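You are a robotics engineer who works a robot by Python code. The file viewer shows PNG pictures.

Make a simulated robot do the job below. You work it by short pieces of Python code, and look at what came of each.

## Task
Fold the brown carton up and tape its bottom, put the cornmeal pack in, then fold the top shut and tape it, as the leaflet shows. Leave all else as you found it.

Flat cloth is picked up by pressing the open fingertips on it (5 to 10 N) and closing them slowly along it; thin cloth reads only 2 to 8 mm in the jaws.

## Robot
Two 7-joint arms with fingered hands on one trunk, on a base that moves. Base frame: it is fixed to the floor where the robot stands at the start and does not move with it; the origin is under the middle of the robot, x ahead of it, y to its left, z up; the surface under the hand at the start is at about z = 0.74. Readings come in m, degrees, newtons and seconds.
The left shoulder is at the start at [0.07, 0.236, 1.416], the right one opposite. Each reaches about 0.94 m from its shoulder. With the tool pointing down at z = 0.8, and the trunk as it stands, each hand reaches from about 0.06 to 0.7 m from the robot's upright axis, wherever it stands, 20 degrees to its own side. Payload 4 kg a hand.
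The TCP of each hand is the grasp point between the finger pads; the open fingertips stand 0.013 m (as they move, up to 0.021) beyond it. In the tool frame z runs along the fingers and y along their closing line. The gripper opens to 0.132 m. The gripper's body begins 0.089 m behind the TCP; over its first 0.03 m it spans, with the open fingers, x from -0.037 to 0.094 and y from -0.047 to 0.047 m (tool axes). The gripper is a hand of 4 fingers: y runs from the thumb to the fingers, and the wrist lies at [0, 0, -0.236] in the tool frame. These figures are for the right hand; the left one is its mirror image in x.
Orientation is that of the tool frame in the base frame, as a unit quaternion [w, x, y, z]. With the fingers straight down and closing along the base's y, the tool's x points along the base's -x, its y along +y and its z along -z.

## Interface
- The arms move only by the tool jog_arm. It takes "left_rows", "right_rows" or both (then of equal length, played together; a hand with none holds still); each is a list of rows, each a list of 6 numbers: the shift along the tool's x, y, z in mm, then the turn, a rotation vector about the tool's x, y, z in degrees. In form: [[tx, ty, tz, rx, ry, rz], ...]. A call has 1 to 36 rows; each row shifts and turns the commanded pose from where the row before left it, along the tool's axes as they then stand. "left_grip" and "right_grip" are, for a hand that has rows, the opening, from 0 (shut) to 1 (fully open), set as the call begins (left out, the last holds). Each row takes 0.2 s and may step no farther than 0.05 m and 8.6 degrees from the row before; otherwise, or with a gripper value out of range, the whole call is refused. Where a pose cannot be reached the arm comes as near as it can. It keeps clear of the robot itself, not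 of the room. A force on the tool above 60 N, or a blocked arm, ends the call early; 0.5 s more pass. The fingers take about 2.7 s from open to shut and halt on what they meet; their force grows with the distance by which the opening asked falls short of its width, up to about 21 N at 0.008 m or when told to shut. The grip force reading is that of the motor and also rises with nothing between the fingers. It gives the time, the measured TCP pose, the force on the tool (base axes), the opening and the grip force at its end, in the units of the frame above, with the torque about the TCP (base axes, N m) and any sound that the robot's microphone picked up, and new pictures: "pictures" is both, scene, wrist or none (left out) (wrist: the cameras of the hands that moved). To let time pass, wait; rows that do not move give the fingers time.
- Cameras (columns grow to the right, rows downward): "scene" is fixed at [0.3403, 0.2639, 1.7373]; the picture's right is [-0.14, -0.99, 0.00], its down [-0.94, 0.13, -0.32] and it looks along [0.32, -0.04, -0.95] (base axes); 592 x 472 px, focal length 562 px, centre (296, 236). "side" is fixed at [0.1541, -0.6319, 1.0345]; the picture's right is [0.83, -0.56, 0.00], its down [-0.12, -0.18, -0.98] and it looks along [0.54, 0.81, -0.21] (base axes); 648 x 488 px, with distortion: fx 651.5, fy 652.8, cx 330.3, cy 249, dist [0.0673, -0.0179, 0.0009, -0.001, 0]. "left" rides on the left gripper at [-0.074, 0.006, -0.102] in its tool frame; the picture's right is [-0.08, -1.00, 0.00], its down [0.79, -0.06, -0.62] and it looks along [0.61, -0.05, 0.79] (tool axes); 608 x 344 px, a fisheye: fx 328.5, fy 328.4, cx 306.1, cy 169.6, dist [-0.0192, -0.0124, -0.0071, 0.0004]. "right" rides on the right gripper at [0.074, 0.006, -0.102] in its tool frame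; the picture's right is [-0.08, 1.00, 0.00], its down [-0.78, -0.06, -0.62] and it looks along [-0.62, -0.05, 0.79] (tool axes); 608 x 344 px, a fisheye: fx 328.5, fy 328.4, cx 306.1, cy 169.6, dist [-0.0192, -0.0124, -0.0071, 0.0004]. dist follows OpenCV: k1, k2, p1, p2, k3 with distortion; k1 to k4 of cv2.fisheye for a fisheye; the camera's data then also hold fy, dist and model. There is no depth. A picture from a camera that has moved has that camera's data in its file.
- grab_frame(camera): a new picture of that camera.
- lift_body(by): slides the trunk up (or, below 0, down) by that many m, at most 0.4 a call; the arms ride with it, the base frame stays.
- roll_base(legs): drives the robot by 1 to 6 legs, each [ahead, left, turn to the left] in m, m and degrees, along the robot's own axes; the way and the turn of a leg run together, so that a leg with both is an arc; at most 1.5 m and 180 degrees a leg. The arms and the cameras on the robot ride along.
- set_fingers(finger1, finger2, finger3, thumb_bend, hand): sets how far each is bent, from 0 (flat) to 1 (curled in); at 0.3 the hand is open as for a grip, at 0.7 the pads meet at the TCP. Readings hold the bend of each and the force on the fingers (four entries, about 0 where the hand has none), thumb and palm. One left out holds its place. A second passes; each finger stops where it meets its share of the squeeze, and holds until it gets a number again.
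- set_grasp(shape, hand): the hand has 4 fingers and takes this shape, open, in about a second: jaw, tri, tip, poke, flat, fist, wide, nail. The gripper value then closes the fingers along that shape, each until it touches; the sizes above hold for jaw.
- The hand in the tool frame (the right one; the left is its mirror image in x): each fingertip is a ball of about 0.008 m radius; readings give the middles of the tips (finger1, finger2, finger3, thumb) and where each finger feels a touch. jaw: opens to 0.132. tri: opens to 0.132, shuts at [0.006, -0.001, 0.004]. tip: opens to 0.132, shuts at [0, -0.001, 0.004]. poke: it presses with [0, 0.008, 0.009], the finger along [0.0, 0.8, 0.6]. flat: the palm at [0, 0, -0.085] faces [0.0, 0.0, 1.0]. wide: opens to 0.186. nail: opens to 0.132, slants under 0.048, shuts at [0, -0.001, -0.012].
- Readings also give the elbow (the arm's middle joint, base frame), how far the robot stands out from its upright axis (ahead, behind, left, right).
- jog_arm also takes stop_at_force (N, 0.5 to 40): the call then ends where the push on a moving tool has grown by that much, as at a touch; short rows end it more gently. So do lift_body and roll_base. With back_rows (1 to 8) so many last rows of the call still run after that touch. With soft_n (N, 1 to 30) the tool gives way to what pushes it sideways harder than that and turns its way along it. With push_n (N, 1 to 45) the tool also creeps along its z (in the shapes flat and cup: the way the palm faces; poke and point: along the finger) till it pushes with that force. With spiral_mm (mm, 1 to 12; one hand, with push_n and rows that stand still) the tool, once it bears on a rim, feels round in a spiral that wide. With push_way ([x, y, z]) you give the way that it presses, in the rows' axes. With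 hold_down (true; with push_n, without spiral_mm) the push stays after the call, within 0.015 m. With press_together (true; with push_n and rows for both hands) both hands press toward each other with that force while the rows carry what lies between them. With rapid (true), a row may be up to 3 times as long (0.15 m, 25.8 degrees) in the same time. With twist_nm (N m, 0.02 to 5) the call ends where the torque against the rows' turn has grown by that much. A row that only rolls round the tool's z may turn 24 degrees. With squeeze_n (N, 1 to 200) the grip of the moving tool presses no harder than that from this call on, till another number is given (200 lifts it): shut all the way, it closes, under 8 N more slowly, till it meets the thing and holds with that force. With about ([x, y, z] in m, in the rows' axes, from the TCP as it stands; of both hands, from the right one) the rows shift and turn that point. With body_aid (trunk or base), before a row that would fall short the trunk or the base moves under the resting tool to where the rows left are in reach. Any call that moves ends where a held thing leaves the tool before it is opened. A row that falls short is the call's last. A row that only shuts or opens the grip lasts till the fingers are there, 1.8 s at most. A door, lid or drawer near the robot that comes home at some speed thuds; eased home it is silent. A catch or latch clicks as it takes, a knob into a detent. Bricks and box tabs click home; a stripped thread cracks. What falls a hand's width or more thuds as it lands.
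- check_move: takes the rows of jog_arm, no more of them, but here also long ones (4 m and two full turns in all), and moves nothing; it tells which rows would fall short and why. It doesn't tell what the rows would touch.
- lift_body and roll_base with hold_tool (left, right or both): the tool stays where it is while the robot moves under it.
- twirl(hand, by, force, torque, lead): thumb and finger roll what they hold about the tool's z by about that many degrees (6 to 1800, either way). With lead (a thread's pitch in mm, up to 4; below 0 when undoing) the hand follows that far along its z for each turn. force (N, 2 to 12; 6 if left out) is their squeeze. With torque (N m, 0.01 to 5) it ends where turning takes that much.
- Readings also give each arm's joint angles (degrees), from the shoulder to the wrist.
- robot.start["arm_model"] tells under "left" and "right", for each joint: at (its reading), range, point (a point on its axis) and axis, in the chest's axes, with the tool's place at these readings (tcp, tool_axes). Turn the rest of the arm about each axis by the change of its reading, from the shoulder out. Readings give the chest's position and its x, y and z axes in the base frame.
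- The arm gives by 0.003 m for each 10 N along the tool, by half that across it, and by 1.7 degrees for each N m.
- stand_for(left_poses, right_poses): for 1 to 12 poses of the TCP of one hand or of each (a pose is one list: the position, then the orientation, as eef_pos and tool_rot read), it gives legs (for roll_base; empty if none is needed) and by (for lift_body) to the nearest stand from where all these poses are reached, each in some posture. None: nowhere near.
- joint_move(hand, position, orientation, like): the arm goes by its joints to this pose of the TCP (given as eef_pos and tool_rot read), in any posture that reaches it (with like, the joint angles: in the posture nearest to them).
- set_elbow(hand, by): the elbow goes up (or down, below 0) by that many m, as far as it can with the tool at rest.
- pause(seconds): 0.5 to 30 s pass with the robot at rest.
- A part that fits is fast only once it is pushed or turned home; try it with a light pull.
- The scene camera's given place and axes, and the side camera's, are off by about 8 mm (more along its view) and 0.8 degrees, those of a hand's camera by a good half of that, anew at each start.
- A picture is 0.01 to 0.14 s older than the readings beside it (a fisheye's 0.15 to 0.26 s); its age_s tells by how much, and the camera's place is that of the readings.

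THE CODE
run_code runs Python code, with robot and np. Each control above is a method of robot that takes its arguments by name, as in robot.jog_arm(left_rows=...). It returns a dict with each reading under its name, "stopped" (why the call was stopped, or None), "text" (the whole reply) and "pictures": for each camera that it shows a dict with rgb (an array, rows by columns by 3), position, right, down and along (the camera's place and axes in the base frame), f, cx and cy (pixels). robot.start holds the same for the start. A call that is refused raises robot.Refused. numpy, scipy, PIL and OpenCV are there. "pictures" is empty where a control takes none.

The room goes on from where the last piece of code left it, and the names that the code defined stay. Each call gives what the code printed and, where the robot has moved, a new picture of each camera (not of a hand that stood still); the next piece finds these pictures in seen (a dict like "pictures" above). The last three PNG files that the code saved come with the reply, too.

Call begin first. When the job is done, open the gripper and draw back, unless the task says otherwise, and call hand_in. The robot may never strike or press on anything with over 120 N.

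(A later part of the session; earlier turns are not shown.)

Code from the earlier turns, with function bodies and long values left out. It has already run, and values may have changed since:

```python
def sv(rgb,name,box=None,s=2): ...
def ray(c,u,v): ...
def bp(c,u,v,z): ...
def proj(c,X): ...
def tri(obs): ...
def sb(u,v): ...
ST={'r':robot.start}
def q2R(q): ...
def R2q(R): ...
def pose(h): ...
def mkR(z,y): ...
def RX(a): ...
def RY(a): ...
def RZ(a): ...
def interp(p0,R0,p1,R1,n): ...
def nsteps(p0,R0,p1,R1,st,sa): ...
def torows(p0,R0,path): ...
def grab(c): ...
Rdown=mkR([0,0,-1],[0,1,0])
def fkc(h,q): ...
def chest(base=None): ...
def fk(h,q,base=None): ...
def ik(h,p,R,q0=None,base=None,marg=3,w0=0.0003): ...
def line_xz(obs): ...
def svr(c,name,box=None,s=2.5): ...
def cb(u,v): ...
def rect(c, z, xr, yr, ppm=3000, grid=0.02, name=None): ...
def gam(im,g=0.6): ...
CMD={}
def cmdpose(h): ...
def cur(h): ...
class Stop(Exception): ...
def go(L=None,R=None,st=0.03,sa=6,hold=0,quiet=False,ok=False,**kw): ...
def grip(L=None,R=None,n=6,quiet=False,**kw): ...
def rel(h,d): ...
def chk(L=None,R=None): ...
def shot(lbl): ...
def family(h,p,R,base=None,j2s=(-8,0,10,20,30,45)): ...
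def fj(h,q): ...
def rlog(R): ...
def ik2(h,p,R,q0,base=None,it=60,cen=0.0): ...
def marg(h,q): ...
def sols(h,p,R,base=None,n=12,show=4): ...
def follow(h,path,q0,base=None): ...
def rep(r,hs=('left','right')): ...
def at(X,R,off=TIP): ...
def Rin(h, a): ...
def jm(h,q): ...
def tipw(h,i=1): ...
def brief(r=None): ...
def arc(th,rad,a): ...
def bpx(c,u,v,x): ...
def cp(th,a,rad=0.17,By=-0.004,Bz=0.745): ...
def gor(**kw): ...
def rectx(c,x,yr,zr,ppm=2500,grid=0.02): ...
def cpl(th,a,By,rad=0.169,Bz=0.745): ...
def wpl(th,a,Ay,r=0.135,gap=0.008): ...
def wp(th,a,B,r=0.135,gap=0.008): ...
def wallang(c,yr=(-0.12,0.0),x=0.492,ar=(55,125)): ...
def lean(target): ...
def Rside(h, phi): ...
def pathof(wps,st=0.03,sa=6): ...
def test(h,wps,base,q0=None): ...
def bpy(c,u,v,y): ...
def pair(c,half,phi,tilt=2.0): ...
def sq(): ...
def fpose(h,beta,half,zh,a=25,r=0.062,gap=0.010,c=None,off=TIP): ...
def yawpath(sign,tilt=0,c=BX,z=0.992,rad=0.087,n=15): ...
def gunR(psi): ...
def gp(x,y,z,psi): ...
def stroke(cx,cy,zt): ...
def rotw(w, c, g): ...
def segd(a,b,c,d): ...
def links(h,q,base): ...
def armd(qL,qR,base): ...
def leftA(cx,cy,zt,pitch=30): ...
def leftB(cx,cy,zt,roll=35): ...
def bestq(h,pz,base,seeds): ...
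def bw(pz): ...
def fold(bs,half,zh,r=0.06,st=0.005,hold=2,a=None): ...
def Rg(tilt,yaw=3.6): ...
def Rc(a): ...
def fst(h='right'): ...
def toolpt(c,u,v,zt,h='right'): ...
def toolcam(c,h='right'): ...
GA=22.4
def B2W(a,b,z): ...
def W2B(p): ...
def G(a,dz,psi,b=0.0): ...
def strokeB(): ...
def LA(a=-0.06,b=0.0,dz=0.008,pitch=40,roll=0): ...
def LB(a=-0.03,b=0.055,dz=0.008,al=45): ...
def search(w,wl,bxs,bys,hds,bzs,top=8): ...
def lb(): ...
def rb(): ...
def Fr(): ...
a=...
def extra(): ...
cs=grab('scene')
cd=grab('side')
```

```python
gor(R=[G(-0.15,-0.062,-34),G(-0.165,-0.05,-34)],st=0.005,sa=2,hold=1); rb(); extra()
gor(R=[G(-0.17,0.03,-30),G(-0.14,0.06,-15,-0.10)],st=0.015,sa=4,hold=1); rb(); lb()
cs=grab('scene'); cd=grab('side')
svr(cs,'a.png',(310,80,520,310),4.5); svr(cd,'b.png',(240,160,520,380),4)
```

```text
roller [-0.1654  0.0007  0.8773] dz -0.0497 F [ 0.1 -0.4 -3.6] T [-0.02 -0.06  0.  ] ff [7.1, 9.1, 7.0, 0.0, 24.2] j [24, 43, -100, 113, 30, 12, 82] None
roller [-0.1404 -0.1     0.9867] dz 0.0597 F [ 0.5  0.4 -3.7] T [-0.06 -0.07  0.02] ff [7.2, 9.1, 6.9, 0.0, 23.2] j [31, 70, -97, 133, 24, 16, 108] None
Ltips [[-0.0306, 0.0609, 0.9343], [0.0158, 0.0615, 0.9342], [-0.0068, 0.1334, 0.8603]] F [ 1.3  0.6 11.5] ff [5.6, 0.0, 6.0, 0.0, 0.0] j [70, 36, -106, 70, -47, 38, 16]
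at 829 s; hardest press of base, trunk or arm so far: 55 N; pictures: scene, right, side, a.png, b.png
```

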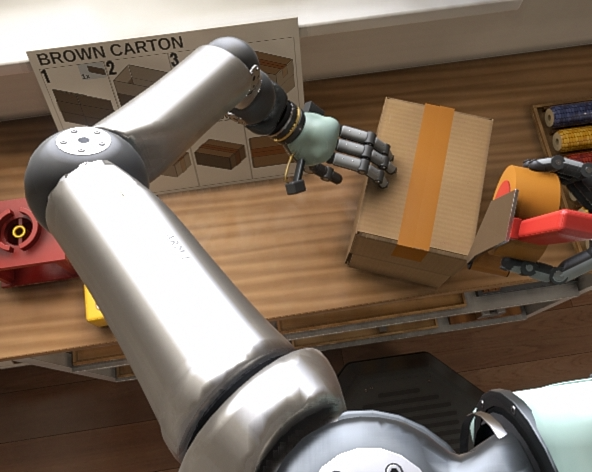

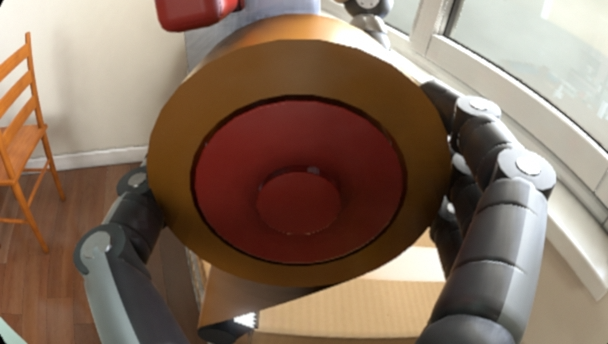

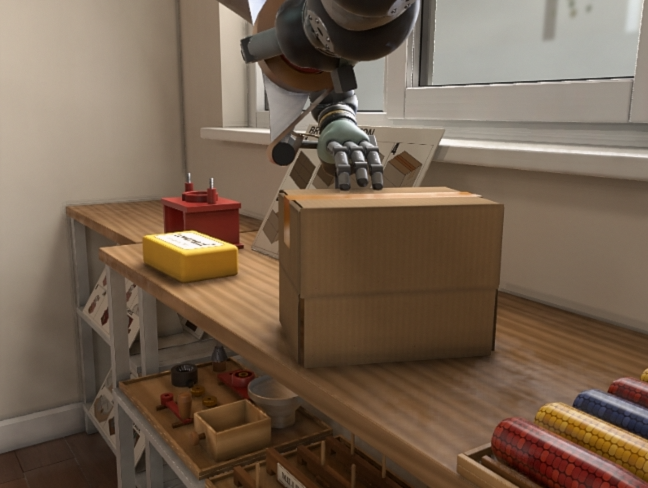

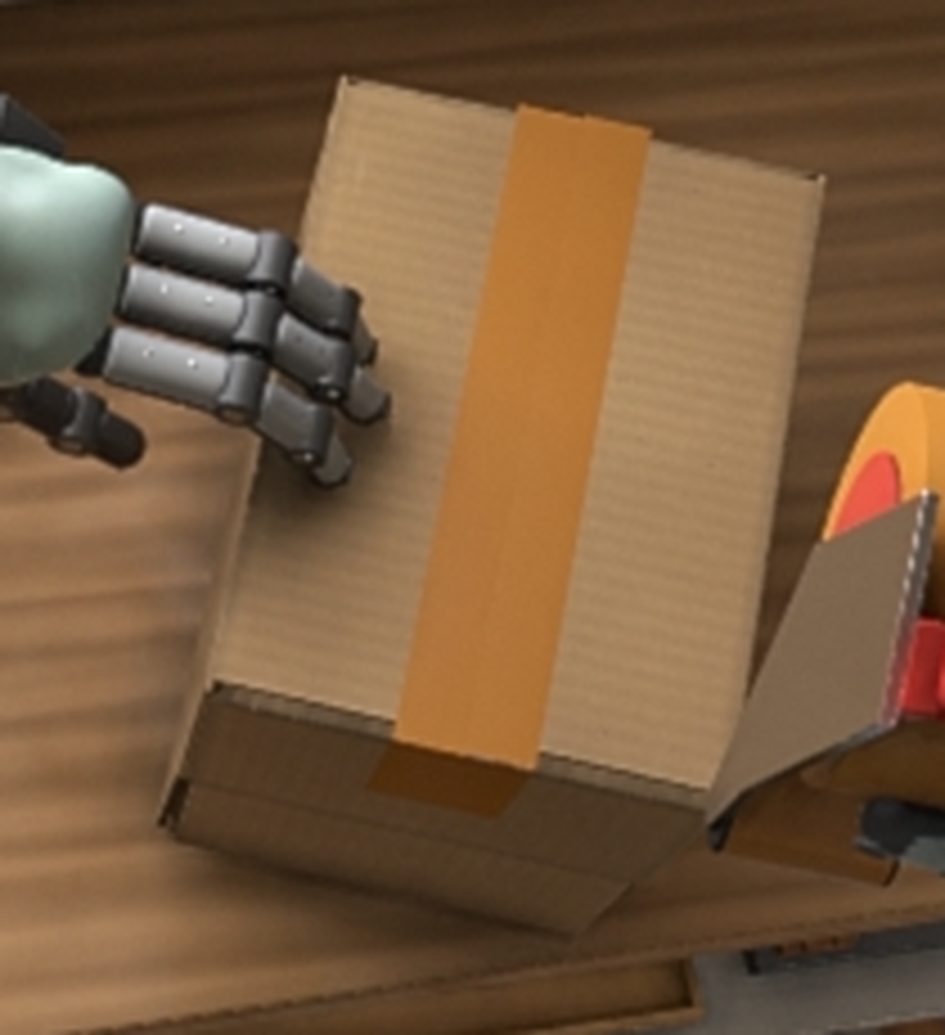

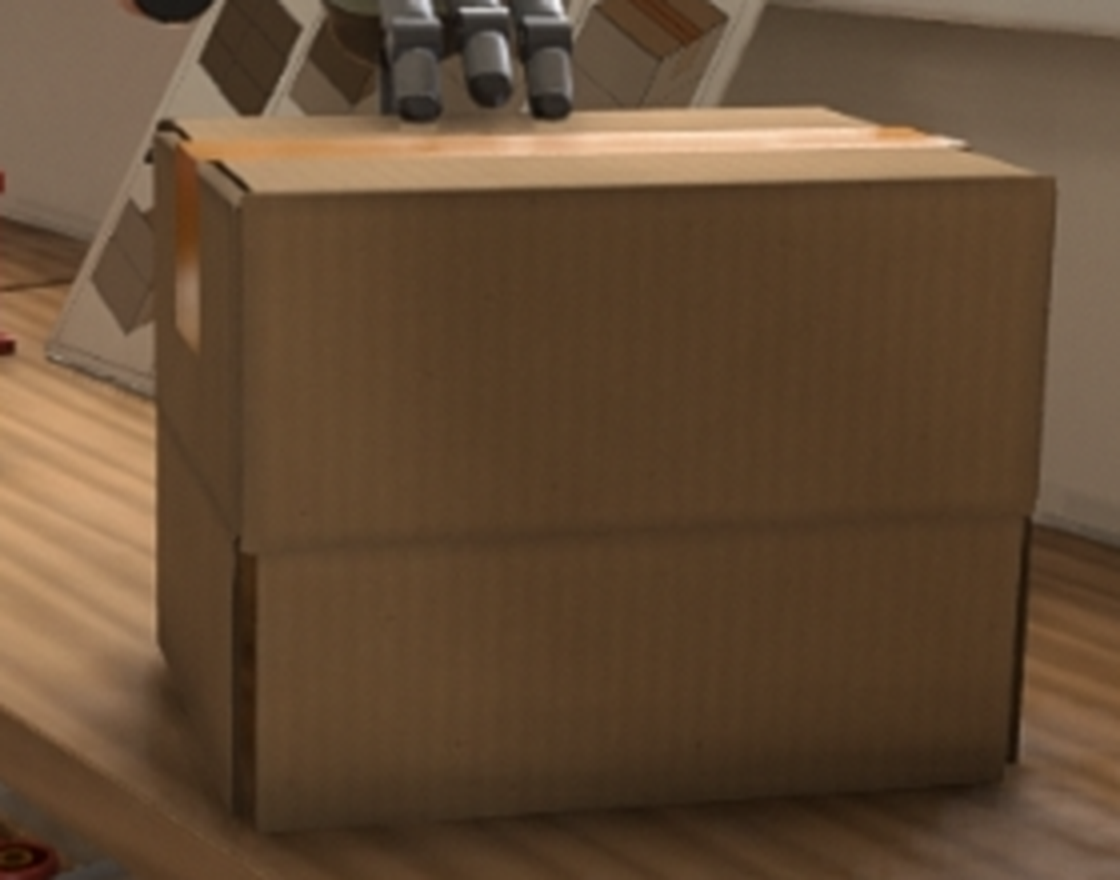

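```python
gor(L=[LB(-0.01,0.066,0.025),LB(-0.02,0.14,0.09)],st=0.012,hold=1); lb()
PK=np.array([0.565,-0.19,0.773])
pR,RR=cur('right'); print(pR)
from scipy.spatial.transform import Rotation as Rot, Slerp
wr=[cur('right'),([0.56,-0.17,1.05],Rot.from_matrix(RR).as_matrix()),([0.565,-0.19,0.95],Rdown),(PK,Rdown)]
Q=test('right',wr,None); print(Q[::2].round(0))
chk(R=wr[1:])
print({k:ST['r'][k] for k in ST['r'] if k.startswith('stands') or k.startswith('chest') or k.startswith('robot')})
cs=grab('scene'); cd=grab('side')
svr(cs,'a.png',(310,80,520,310),4.5); svr(cd,'b.png',(240,160,520,380),4)
```

```text
(held-thing stop)
Ltips [[-0.0427, 0.1409, 1.0191], [0.003, 0.1401, 1.0188], [-0.0194, 0.2093, 0.9509]] F [-0.4 -1.1  0.6] ff [0.0, 0.0, 0.1, 0.0, 0.0] j [80, 44, -106, 75, -58, 43, 12]
[ 0.5341 -0.034   1.1054]
right err 0.0000 min [  20.   39. -109.   99.  -75.  -31.   53.] max [ 78.  81. -72. 132.  26.  41. 119.] marg 6
[[  29.   70.  -94.  132.   23.   16.  108.]
 [  25.   75.  -90.  126.   23.   27.  112.]
 [  22.   78.  -87.  119.   25.   36.  116.]
 [  22.   80.  -83.  115.   18.   41.  114.]
 [  26.   81.  -80.  115.    3.   40.  104.]
 [  31.   81.  -77.  115.  -12.   37.   95.]
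 [  36.   79.  -74.  116.  -26.   32.   87.]
 [  40.   77.  -72.  116.  -39.   26.   80.]
 [  45.   73.  -72.  118.  -49.   18.   76.]
 [  50.   69.  -73.  119.  -58.   10.   73.]
 [  56.   65.  -77.  121.  -65.    2.   71.]
 [  63.   60.  -84.  122.  -70.   -6.   72.]
 [  70.   53.  -93.  124.  -73.  -14.   74.]
 [  78.   45. -105.  125.  -75.  -20.   79.]
 [  73.   43. -109.  117.  -67.  -25.   72.]
 [  64.   41. -108.  109.  -61.  -29.   63.]
 [  56.   39. -106.   99.  -55.  -31.   53.]]
every row is in reach
{'robot x, y, heading': [0.2029, -0.0027, 0.2], 'stands out': [0.643, 0.288, 0.534, 0.621], 'chest position': [0.2069, -0.0001, 1.4009], 'chest axes': [[1.0, 0.0011, -0.003], [-0.0011, 1.0, 0.0], [0.003, 0.0, 1.0]]}
at 833 s; hardest press of base, trunk or arm so far: 55 N; pictures: scene, left, side, a.png, b.png
```

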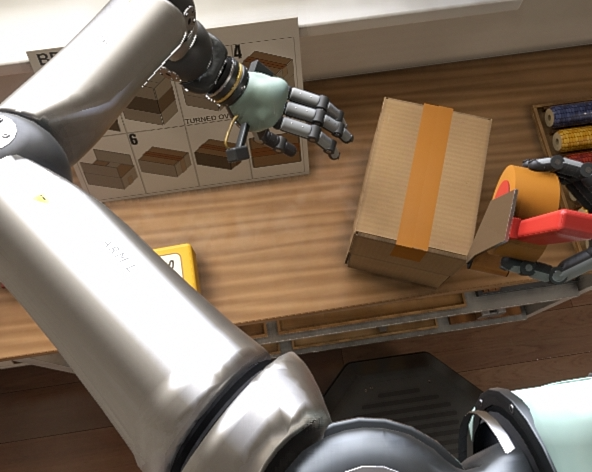

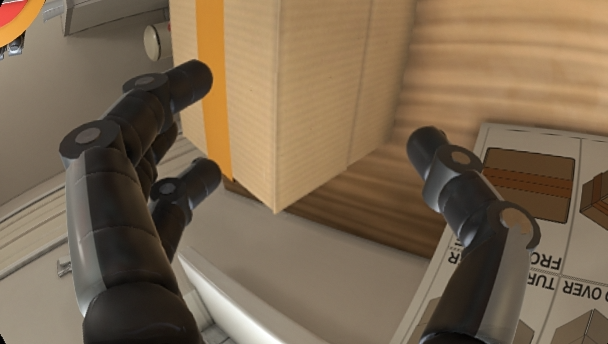

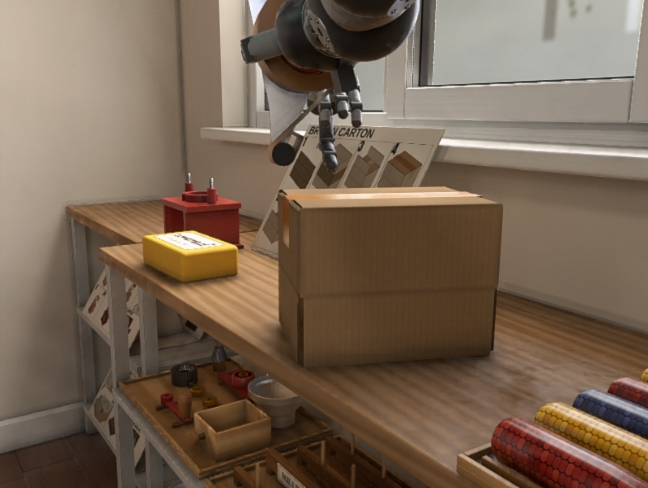

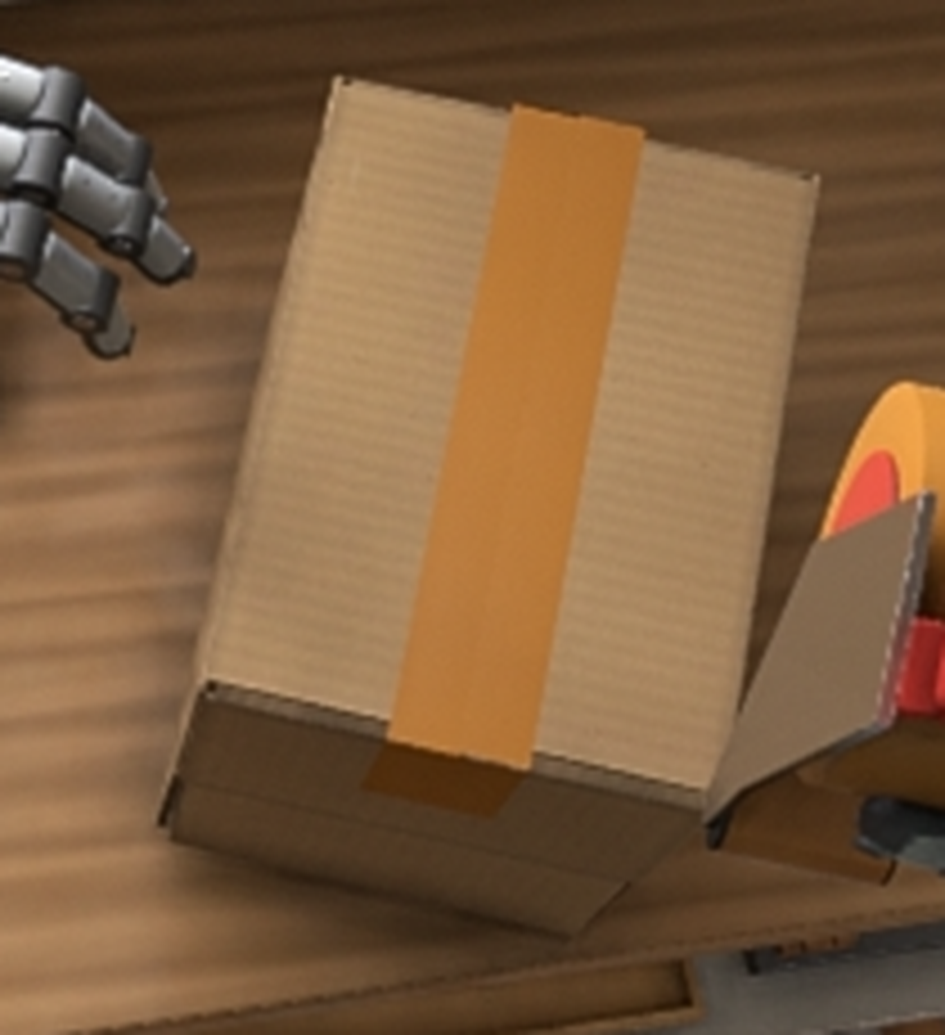

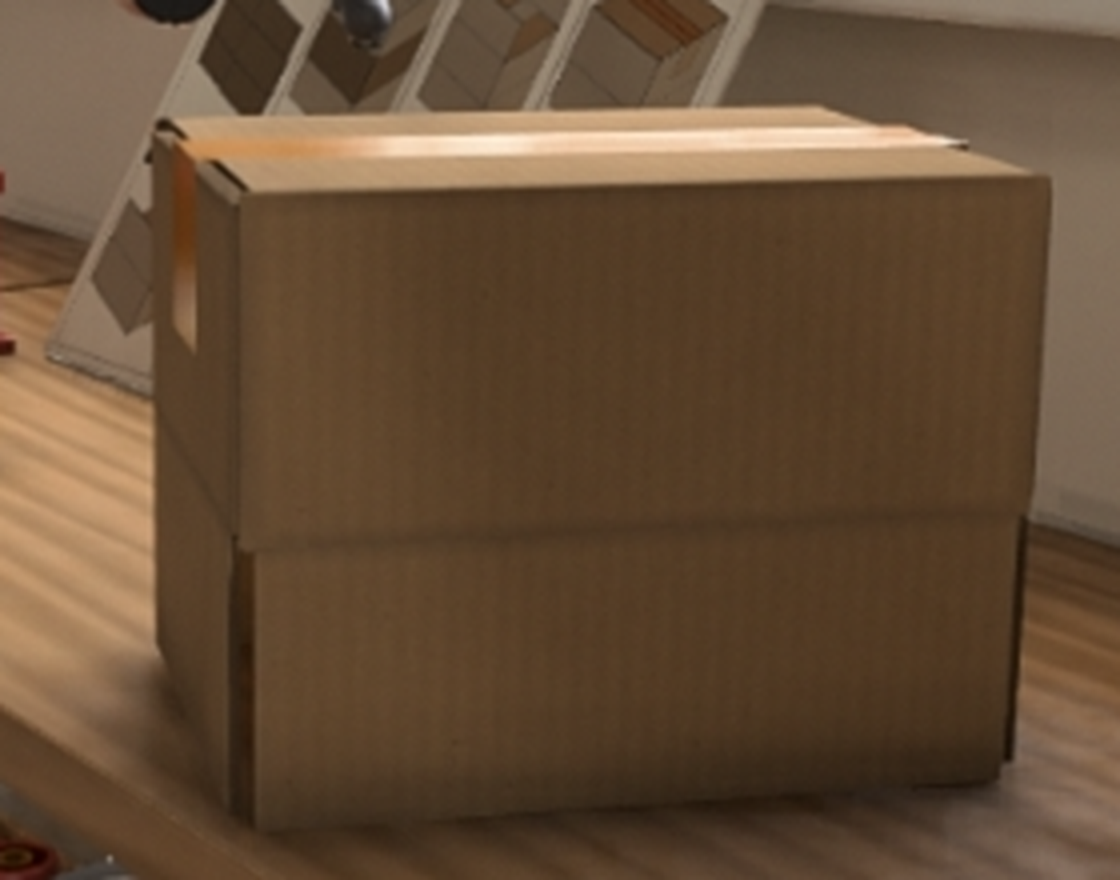

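```python
gor(R=[([0.57,-0.18,1.07],cur('right')[1]),([0.58,-0.19,0.97],Rdown),([0.567,-0.188,0.82],Rdown)],st=0.02,sa=5,hold=1); rep(ST['r'],['right'])
cs=grab('scene'); cd=grab('side')
svr(cs,'a.png',(380,80,592,360),4); svr(cd,'b.png',(240,200,648,488),2.8)
```

```text
R p [ 0.5646 -0.1858  0.8216] z [ 0. -0. -1.] y [ 0.  1. -0.] F [-0.2, -0.8, -4.0] T [0.0, -0.02, -0.01] w 0.0934 ff [7.8, 9.5, 7.3, 0.1, 23.0, 0.1] j [70, 38, -119, 108, -54, -27, 66]
at 842 s; hardest press of base, trunk or arm so far: 55 N; pictures: scene, right, side, a.png, b.png
```

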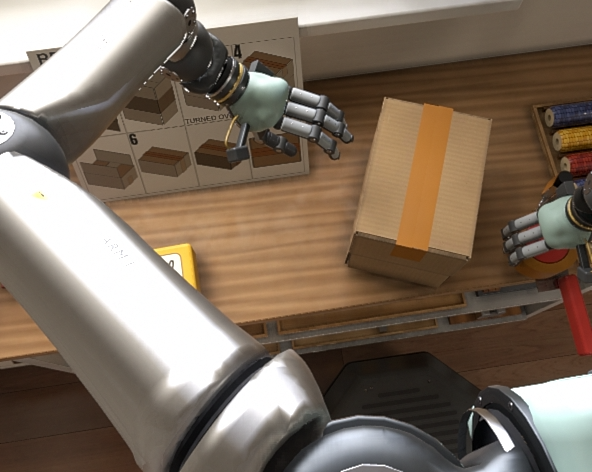

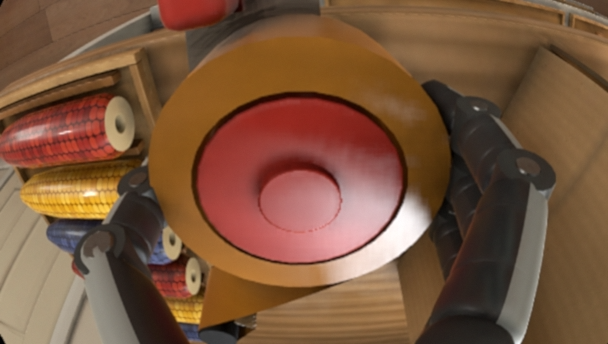

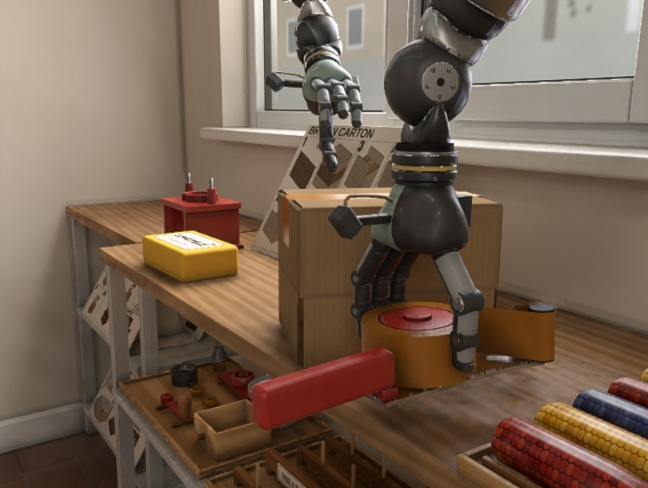

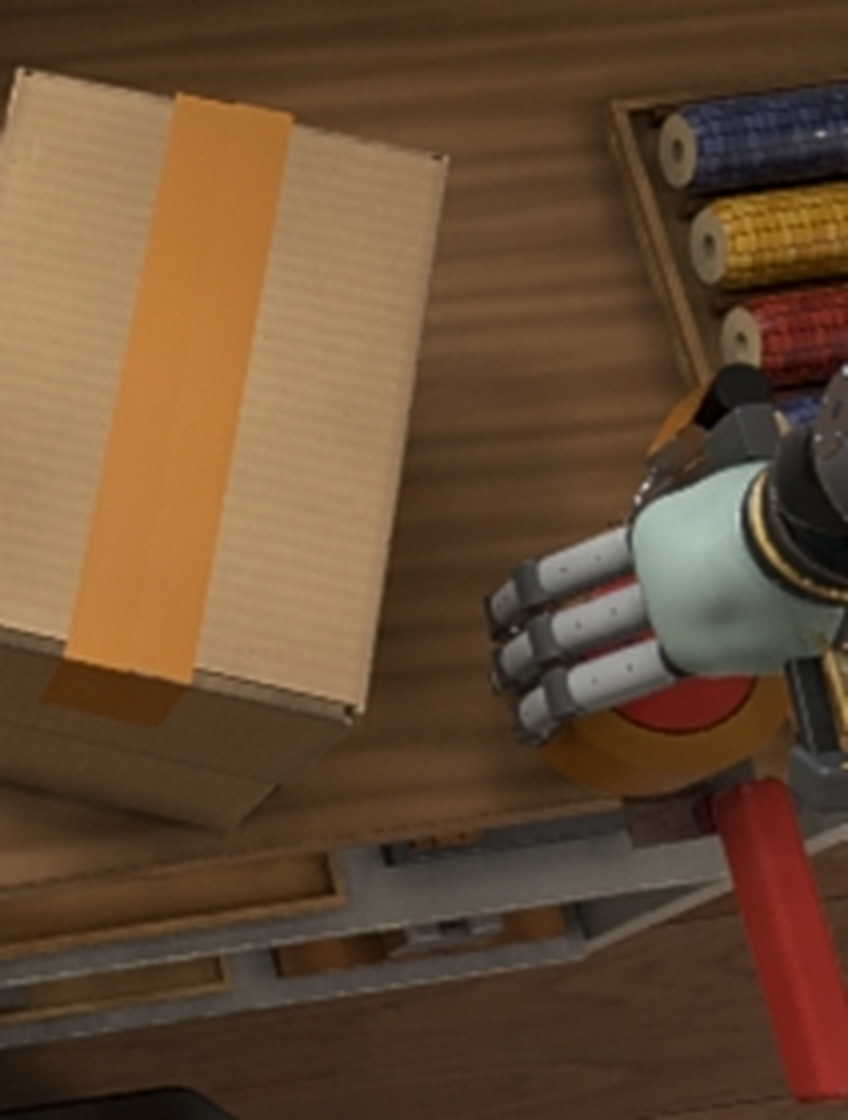

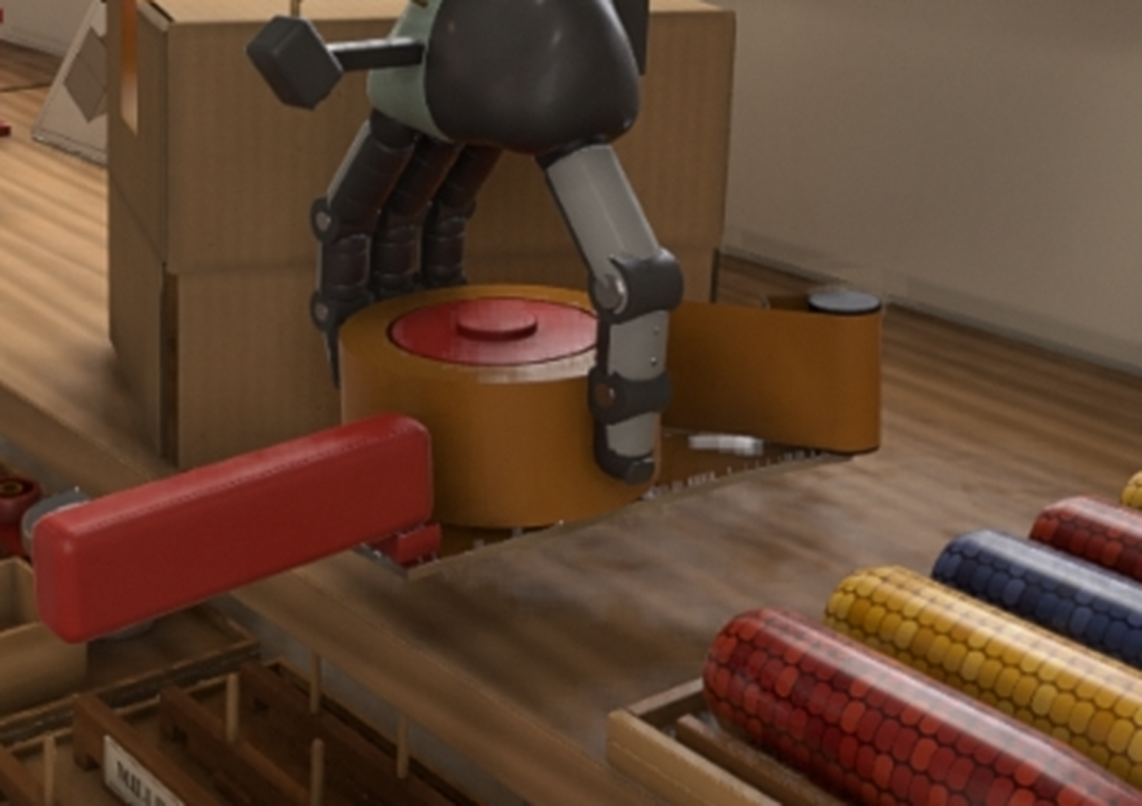

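```python
gor(R=([0.572,-0.186,0.785],Rdown),st=0.01,hold=1); rep(ST['r'],['right'])
r=go(R=([0.572,-0.186,0.768],Rdown),st=0.002,stop_at_force=4,ok=True)
r=robot.pause(seconds=0.5); rep(r,['right'])
```

```text
R p [ 0.5711 -0.1866  0.7871] z [ 0.  0. -1.] y [0. 1. 0.] F [0.1, -0.2, -4.4] T [0.01, -0.06, 0.01] w 0.0934 ff [7.8, 9.4, 7.4, 0.0, 22.9, 0.0] j [66, 36, -119, 102, -50, -27, 61]
R p [ 0.5728 -0.1857  0.7754] z [-0.  0. -1.] y [0. 1. 0.] F [-0.8, 0.3, -2.3] T [0.05, 0.03, 0.02] w 0.0935 ff [7.5, 9.4, 7.5, 0.1, 22.8, 0.0] j [65, 35, -119, 99, -49, -26, 60]
  > stopped in row 8 (right hand): the force on the tool changed by as much as was asked; the commanded pose now lies on the row's line, as far along as the tool got
R p [ 0.5728 -0.1855  0.7753] z [-0.  0. -1.] y [0. 1. 0.] F [0.6, -0.8, -0.9] T [0.01, 0.07, 0.04] w 0.0935 ff [7.4, 9.3, 7.3, 0.0, 23.1, 0.0] j [65, 35, -119, 99, -49, -26, 60]
at 846 s; hardest press of base, trunk or arm so far: 55 N; pictures: scene, right, side
```

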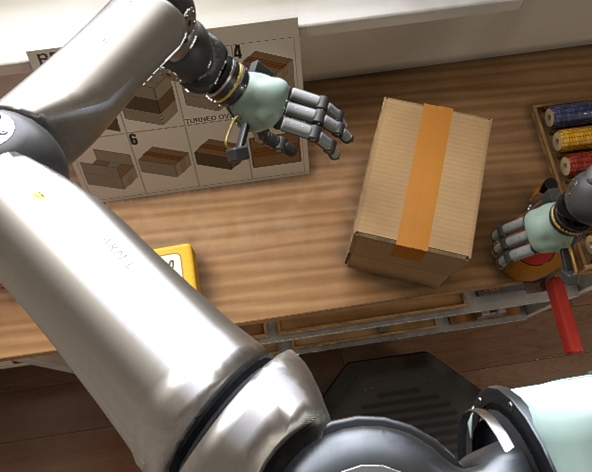

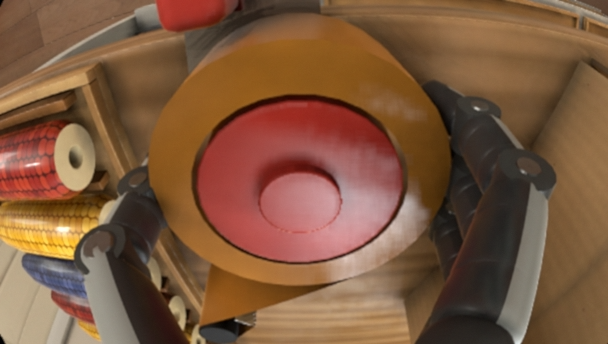

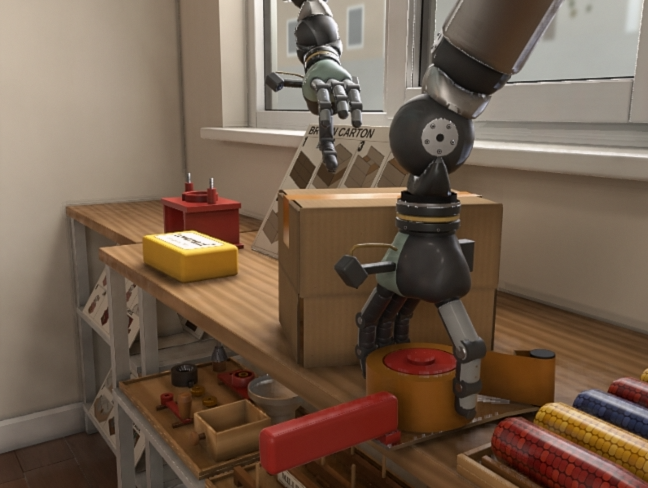

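```python
PK=np.array([0.5728,-0.1855,0.7745])
gor(R=(PK,Rdown),st=0.002,hold=1)
r=grip(R=0.94,n=8,quiet=True); fst('right')
cr0=grab('right')
gor(R=[(PK+[0,0,0.05],Rdown)],st=0.01,hold=0); rep(ST['r'],['right'])
gor(R=[(PK+[0.03,-0.03,0.17],Rdown)],st=0.03,hold=1)
cs=grab('scene'); cd=grab('side')
svr(cr0,'a.png',None,1.5)
r=robot.set_grasp(shape='tip',hand='right'); ST['r']=r; fst('right')
r=grip(R=0.65,n=8,quiet=True); fst('right')
```

```text
bend [0.33, 0.32, 0.32, 0.32] ff [0.1, 0.1, 0.0, 0.0, 0.0, 0.0] F [0.1, 1.1, -0.7] T [0.02, -0.04, 0.02] touch None tips [[0.023, 0.07, 0.005], [0.001, 0.07, 0.005], [-0.023, 0.07, 0.006], [-0.0, -0.072, 0.004]]
R p [ 0.5711 -0.1832  0.8253] z [-0. -0. -1.] y [ 0.  1. -0.] F [-0.2, -0.1, 0.5] T [0.02, -0.01, 0.03] w 0.1247 ff [0.0, 0.0, 0.0, 0.1, 0.0, 0.0] j [70, 38, -116, 108, -56, -27, 65]
bend [0.04, 0.3, 0.06, 0.25] ff [0.1, 0.0, 0.1, 0.1, 0.1, 0.0] F [0.6, -0.6, 0.7] T [0.01, 0.0, 0.0] touch None tips [[0.023, 0.099, -0.008], [0.0, 0.075, 0.005], [-0.023, 0.097, -0.007], [-0.001, -0.076, 0.004]]
bend [0.04, 0.44, 0.01, 0.44] ff [0.0, 0.1, 0.0, 0.0, 0.0, 0.0] F [0.5, 0.0, 0.2] T [0.0, 0.02, -0.01] touch None tips [[0.024, 0.098, -0.008], [0.0, 0.05, 0.005], [-0.023, 0.104, -0.011], [0.0, -0.053, 0.004]]
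at 858 s; hardest press of base, trunk or arm so far: 55 N; pictures: scene, right, side, a.png
```

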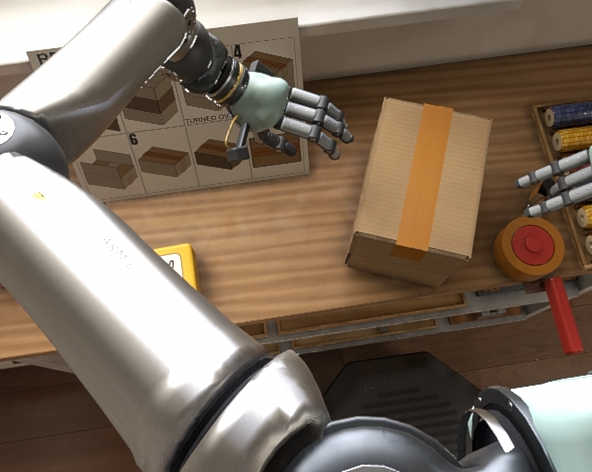

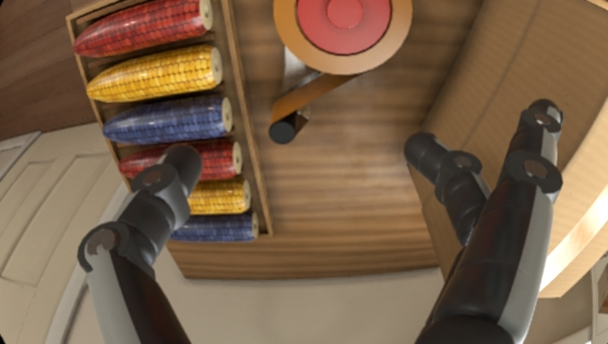

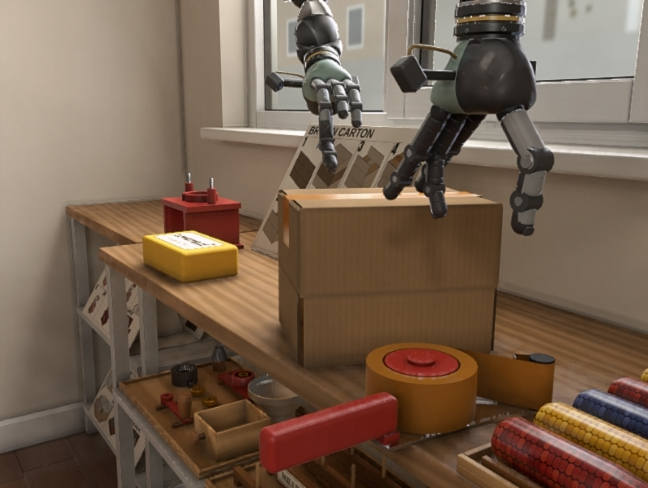

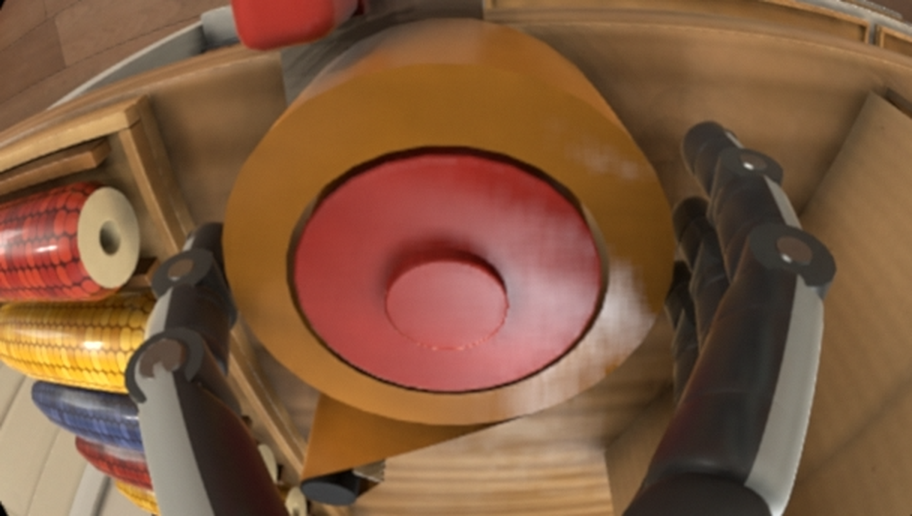

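```python
print({h:[j['range'] for j in robot.start['arm_model'][h]['joints']] if 'joints' in robot.start['arm_model'][h] else robot.start['arm_model'][h].keys() for h in ('left','right')})
TC=np.array([0,0,0.0045])
def clamp(h,c,yaw,th,tau,half):
    s=1 if h=='right' else -1
    Rb=RZ(-yaw)@RY(th)
    R=Rb@RX(-s*tau)@Rside(h,-90)
    return at(np.array(c)+Rb@np.array([0,-s*half,0]),R,TC)
BX2=np.array([0.671,0.067])
def flipkeys():
    c0=B2W(0.025,0,0.867); c1=np.r_[BX2,0]+RZ(-GA)@np.array([-0.025,0,0.808])
    cm=np.array([0.66,0.05,0.945])
    K=[(c0,GA,0,28),(c0+[0,0,0.03],GA,0,28),(cm+[0.01,-0.02,-0.01],15,10,24)]
    for th,tau in ((30,16),(50,6),(70,-4),(90,-12),(110,-18),(130,-23),(150,-26),(170,-28)): K.append((cm,10,th,tau))
    K+=[(c1+[0,0,0.06],GA,180,-28),(c1,GA,180,-28)]
    return K
K=flipkeys()
res=[]
import itertools,time
t0=time.time()
for bx,by,hd,bz in itertools.product((0.10,0.15,0.203),(0.0,0.06),(0,-10),(1.2,1.3,1.4)):
    base=(bx,by,hd,bz); out=[]
    for h in ('left','right'):
        w=[clamp(h,*k,0.094) for k in K]; best=None
        for q0 in ([45,45,-80,80,0,30,60],[30,30,-80,110,0,0,60]):
            q0=np.array(q0,float); 
            if h=='left': q0=q0
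            q,e=ik2(h,*w[6],q0,base,cen=0.3,it=40)
            if e>1e-3: continue
            Q1,e1=follow(h,pathof(w[6::-1],0.07,14),q,base); Q2,e2=follow(h,pathof(w[6:],0.07,14),q,base)
            m=min(marg(h,x) for x in np.vstack([Q1,Q2]))
            sc=m if max(e1,e2)<1e-3 else -1000*max(e1,e2)
            if best is None or sc>best[0]: best=(sc,Q1[-1].round(0),q.round(0),Q2[-1].round(0))
        out.append(best)
    if all(o is not None for o in out): res.append((min(o[0] for o in out),base,out))
res.sort(key=lambda r:-r[0])
for r_ in res[:6]: print(round(r_[0]),r_[1]); print('  L',r_[2][0]); print('  R',r_[2][1])
print(time.time()-t0)
```

```text
{'left': dict_keys(['at', 'range', 'point', 'axis', 'slides', 'tcp', 'tool_axes']), 'right': dict_keys(['at', 'range', 'point', 'axis', 'slides', 'tcp', 'tool_axes'])}
21 (0.203, 0.06, -10, 1.4)
  L (np.float64(21.044783027917482), array([  63.,   33., -118.,   54.,  -11.,   61.,  -54.]), array([ 28.,  55., -78.,  77.,   6.,  61.,  42.]), array([  50.,   30., -100.,   35.,  -51.,   65.,   83.]))
  R (np.float64(39.72721437510461), array([ 47.,  47., -99.,  87.,  -5.,  21., -47.]), array([ 28.,  45., -79.,  84.,   2.,  44.,  38.]), array([ 18.,  36., -63.,  82., -26.,  13., 108.]))
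20 (0.203, 0.06, -10, 1.3)
  L (np.float64(19.634792578403065), array([  70.,   44., -105.,   73.,  -33.,   53.,  -62.]), array([ 30.,  67., -74.,  97.,   4.,  53.,  48.]), array([ 51.,  47., -83.,  66., -59.,  48.,  91.]))
  R (np.float64(25.048121155518416), array([ 50.,  56., -89., 104., -15.,  15., -44.]), array([ 29.,  54., -72., 103.,  -2.,  34.,  42.]), array([ 20.,  45., -61., 102., -27.,   4., 120.]))
17 (0.15, 0.06, 0, 1.3)
  L (np.float64(16.980020683415972), array([  75.,   18., -123.,   44.,  -12.,   72.,  -45.]), array([ 46.,  49., -79.,  79., -11.,  58.,  45.]), array([  66.,   18., -114.,   32.,  -51.,   74.,   93.]))
  R (np.float64(26.75463116275165), array([ 48.,  64., -87., 102., -10.,  17., -40.]), array([ 26.,  60., -69., 101.,   7.,  35.,  48.]), array([ 18.,  51., -57., 101., -21.,   7., 124.]))
17 (0.203, 0.06, 0, 1.3)
  L (np.float64(16.76494529762907), array([  74.,   27., -114.,   62.,  -28.,   60.,  -58.]), array([ 41.,  55., -78.,  90.,  -9.,  53.,  43.]), array([ 61.,  31., -96.,  53., -60.,  55.,  88.]))
  R (np.float64(18.66746799434182), array([ 39.,  69., -82., 110.,  -9.,  14., -44.]), array([ 20.,  65., -70., 108.,  11.,  34.,  45.]), array([ 13.,  56., -61., 109., -14.,   5., 123.]))
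17 (0.15, 0.06, -10, 1.3)
  L (np.float64(16.628319845835065), array([  75.,   36., -116.,   59.,  -21.,   64.,  -53.]), array([ 35.,  62., -74.,  87.,   1.,  57.,  50.]), array([ 61.,  37., -96.,  47., -59.,  61.,  87.]))
  R (np.float64(33.85212899441606), array([ 57.,  50., -93.,  95., -15.,  19., -40.]), array([ 34.,  48., -71.,  94.,  -5.,  36.,  44.]), array([ 25.,  40., -59.,  94., -33.,   6., 120.]))
17 (0.1, 0.06, 0, 1.2)
  L (np.float64(16.500618685621234), array([  83.,   17., -124.,   41.,   -8.,   79.,  -34.]), array([ 55.,  50., -75.,  82., -15.,  56.,  54.]), array([  78.,   19., -117.,   36.,  -52.,   79.,  100.]))
  R (np.float64(24.287374852377653), array([ 60.,  65., -84., 105., -20.,  17., -31.]), array([ 35.,  63., -64., 106.,   0.,  30.,  57.]), array([ 28.,  54., -53., 108., -31.,   4., 136.]))
7.853658676147461
at 858 s; hardest press of base, trunk or arm so far: 55 N; pictures: none, as the robot has not moved
```

```python
r=robot.set_grasp(shape='tip',hand='left'); ST['r']=r
r=grip(L=0.65,n=6,quiet=True); fst('left')
c0=B2W(0.025,0,0.867)
hl=clamp('left',c0+[-0.02,-0.05,0.18],GA,0,35,0.15); hr=clamp('right',c0+[0,-0.05,0.18],GA,0,35,0.15)
test('left',[cur('left'),hl],None); test('right',[cur('right'),rel('right',[0,-0.02,0.08]),hr],None)
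gor(L=[rel('left',[0,0,0.03]),hl],R=[rel('right',[0,-0.02,0.08]),hr],st=0.03,sa=7,hold=1); rep(ST['r'])
r=robot.roll_base(legs=[[0,0.05,0]]); CMD.clear(); rep(r,[])
r=robot.lift_body(by=-0.085); CMD.clear(); rep(r); print(r['robot x, y, heading'],r['chest position'])
cs=grab('scene'); cd=grab('side')
rect(cs,0.927,(0.50,0.88),(-0.16,0.2),2500,0.02,'a.png')
```

```text
bend [0.01, 0.44, 0.0, 0.44] ff [0.0, 0.0, 0.0, 0.0, 0.1, 0.0] F [-0.3, -0.3, -0.7] T [0.01, -0.02, 0.02] touch None tips [[-0.022, 0.103, -0.011], [-0.0, 0.05, 0.005], [0.023, 0.103, -0.013], [-0.001, -0.053, 0.005]]
left err 0.0000 min [  80.   39. -107.   74.  -57.   44.  -67.] max [  82.   45. -103.   77.  -52.   51.   12.] marg 24
right err 0.0000 min [  56.   46. -112.  119.  -74.  -19.  -35.] max [ 97.  84. -89. 136. -19.  10.  74.] marg 5
L p [0.733  0.0999 1.0513] z [-0.31 -0.76 -0.57] y [-0.93  0.38 -0.  ] F [0.8, -0.6, -0.4] T [-0.02, -0.01, 0.0] w 0.0869 ff [0.1, 0.1, 0.1, 0.0, 0.1, 0.0] j [89, 40, -116, 80, -36, 54, -56]
R p [ 0.6337 -0.1847  1.0488] z [ 0.31  0.76 -0.57] y [-0.92  0.38 -0.  ] F [-0.3, 0.2, 0.4] T [-0.01, 0.03, -0.02] w 0.0847 ff [0.1, 0.0, 0.0, 0.0, 0.1, 0.0] j [79, 83, -114, 126, -15, 10, -34]
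L p [0.732  0.1489 0.9671] z [-0.31 -0.76 -0.58] y [-0.93  0.38 -0.  ] F [-0.7, -0.6, 0.2] T [-0.01, 0.01, 0.01] w 0.0869 ff [0.0, 0.1, 0.0, 0.0, 0.0, 0.0] j [89, 39, -117, 80, -35, 54, -56]
R p [ 0.6333 -0.1371  0.9661] z [ 0.31  0.76 -0.57] y [-0.92  0.38  0.  ] F [-0.1, -0.3, 0.2] T [0.0, -0.01, -0.02] w 0.0847 ff [0.0, 0.0, 0.0, 0.0, 0.0, 0.1] j [81, 83, -116, 126, -15, 10, -34]
[0.2025, 0.0471, 0.3] [0.2062, 0.0479, 1.3147]
at 868 s; hardest press of base, trunk or arm so far: 55 N; pictures: scene, right, left, side, a.png
```

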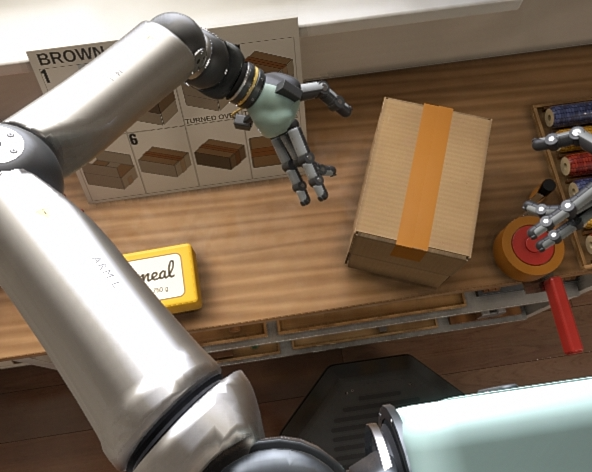

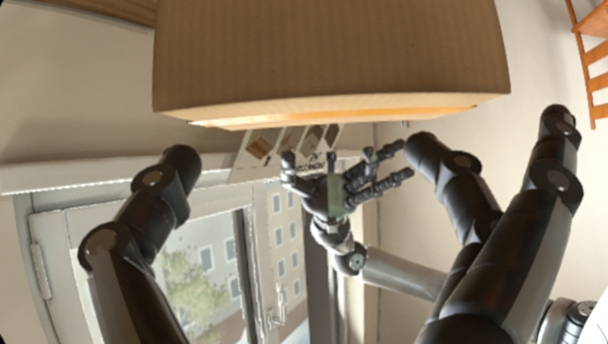

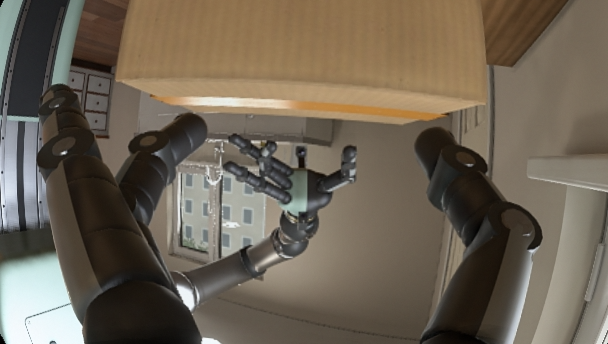

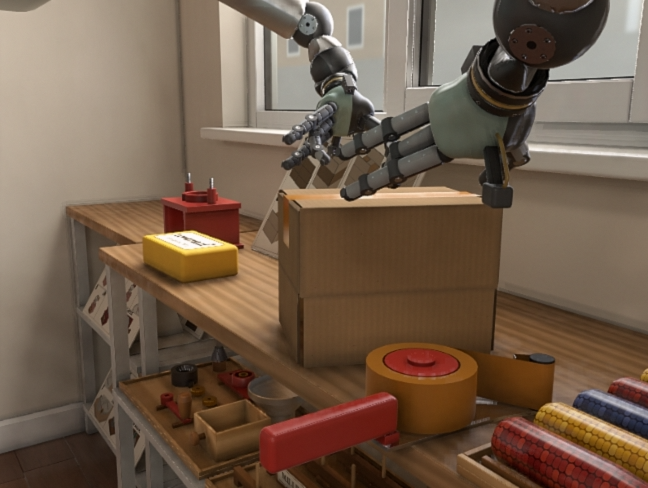

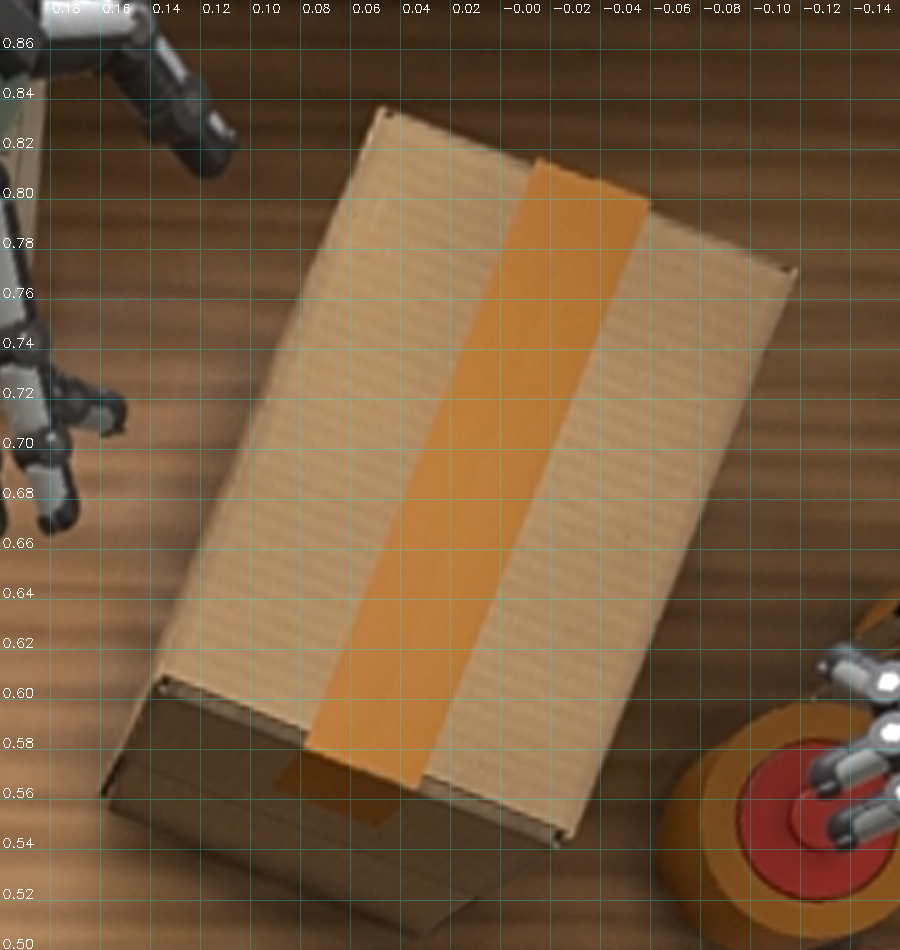

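```python
c0=B2W(0.028,-0.0005,0.868); Y0=22.0
def cl2(c,yaw,th,tau,half): return dict(L=clamp('left',c,yaw,th,tau,half),R=clamp('right',c,yaw,th,tau,half))
gor(**cl2(c0+[0,0,0.05],Y0,0,28,0.125),st=0.02,hold=0)
r=go(**cl2(c0,Y0,0,28,0.112),st=0.01,hold=1,stop_at_force=3,ok=True)
for h in ('left','right'): print(h,[W2B(tipw(h,i)).round(4).tolist() for i in range(4)])
cd=grab('side'); svr(cd,'a.png',(260,100,648,460),3)
```

```text
L p [0.7387 0.112  0.8703] z [-0.33 -0.82 -0.47] y [-0.93  0.38  0.  ] F [0.1, 0.8, 0.7] T [0.03, 0.04, 0.0] w 0.0869 ff [0.1, 0.0, 0.0, 0.0, 0.0, 0.1] j [74, 28, -116, 60, -27, 62, -59]
R p [ 0.6538 -0.1009  0.8701] z [ 0.33  0.82 -0.47] y [-0.93  0.37 -0.  ] F [0.0, 0.1, -0.3] T [-0.02, -0.01, 0.01] w 0.0847 ff [0.0, 0.0, 0.0, 0.1, 0.0, 0.0] j [64, 67, -118, 109, 7, 15, -39]
left [[-0.0766, 0.1329, 0.8558], [-0.0237, 0.1091, 0.8682], [-0.0761, 0.1135, 0.8971], [0.0798, 0.1102, 0.8674]]
right [[-0.0734, -0.1389, 0.8558], [-0.0212, -0.1119, 0.8679], [-0.0747, -0.1158, 0.8959], [0.0816, -0.1117, 0.8679]]
at 872 s; hardest press of base, trunk or arm so far: 55 N; pictures: scene, right, left, side, a.png
```

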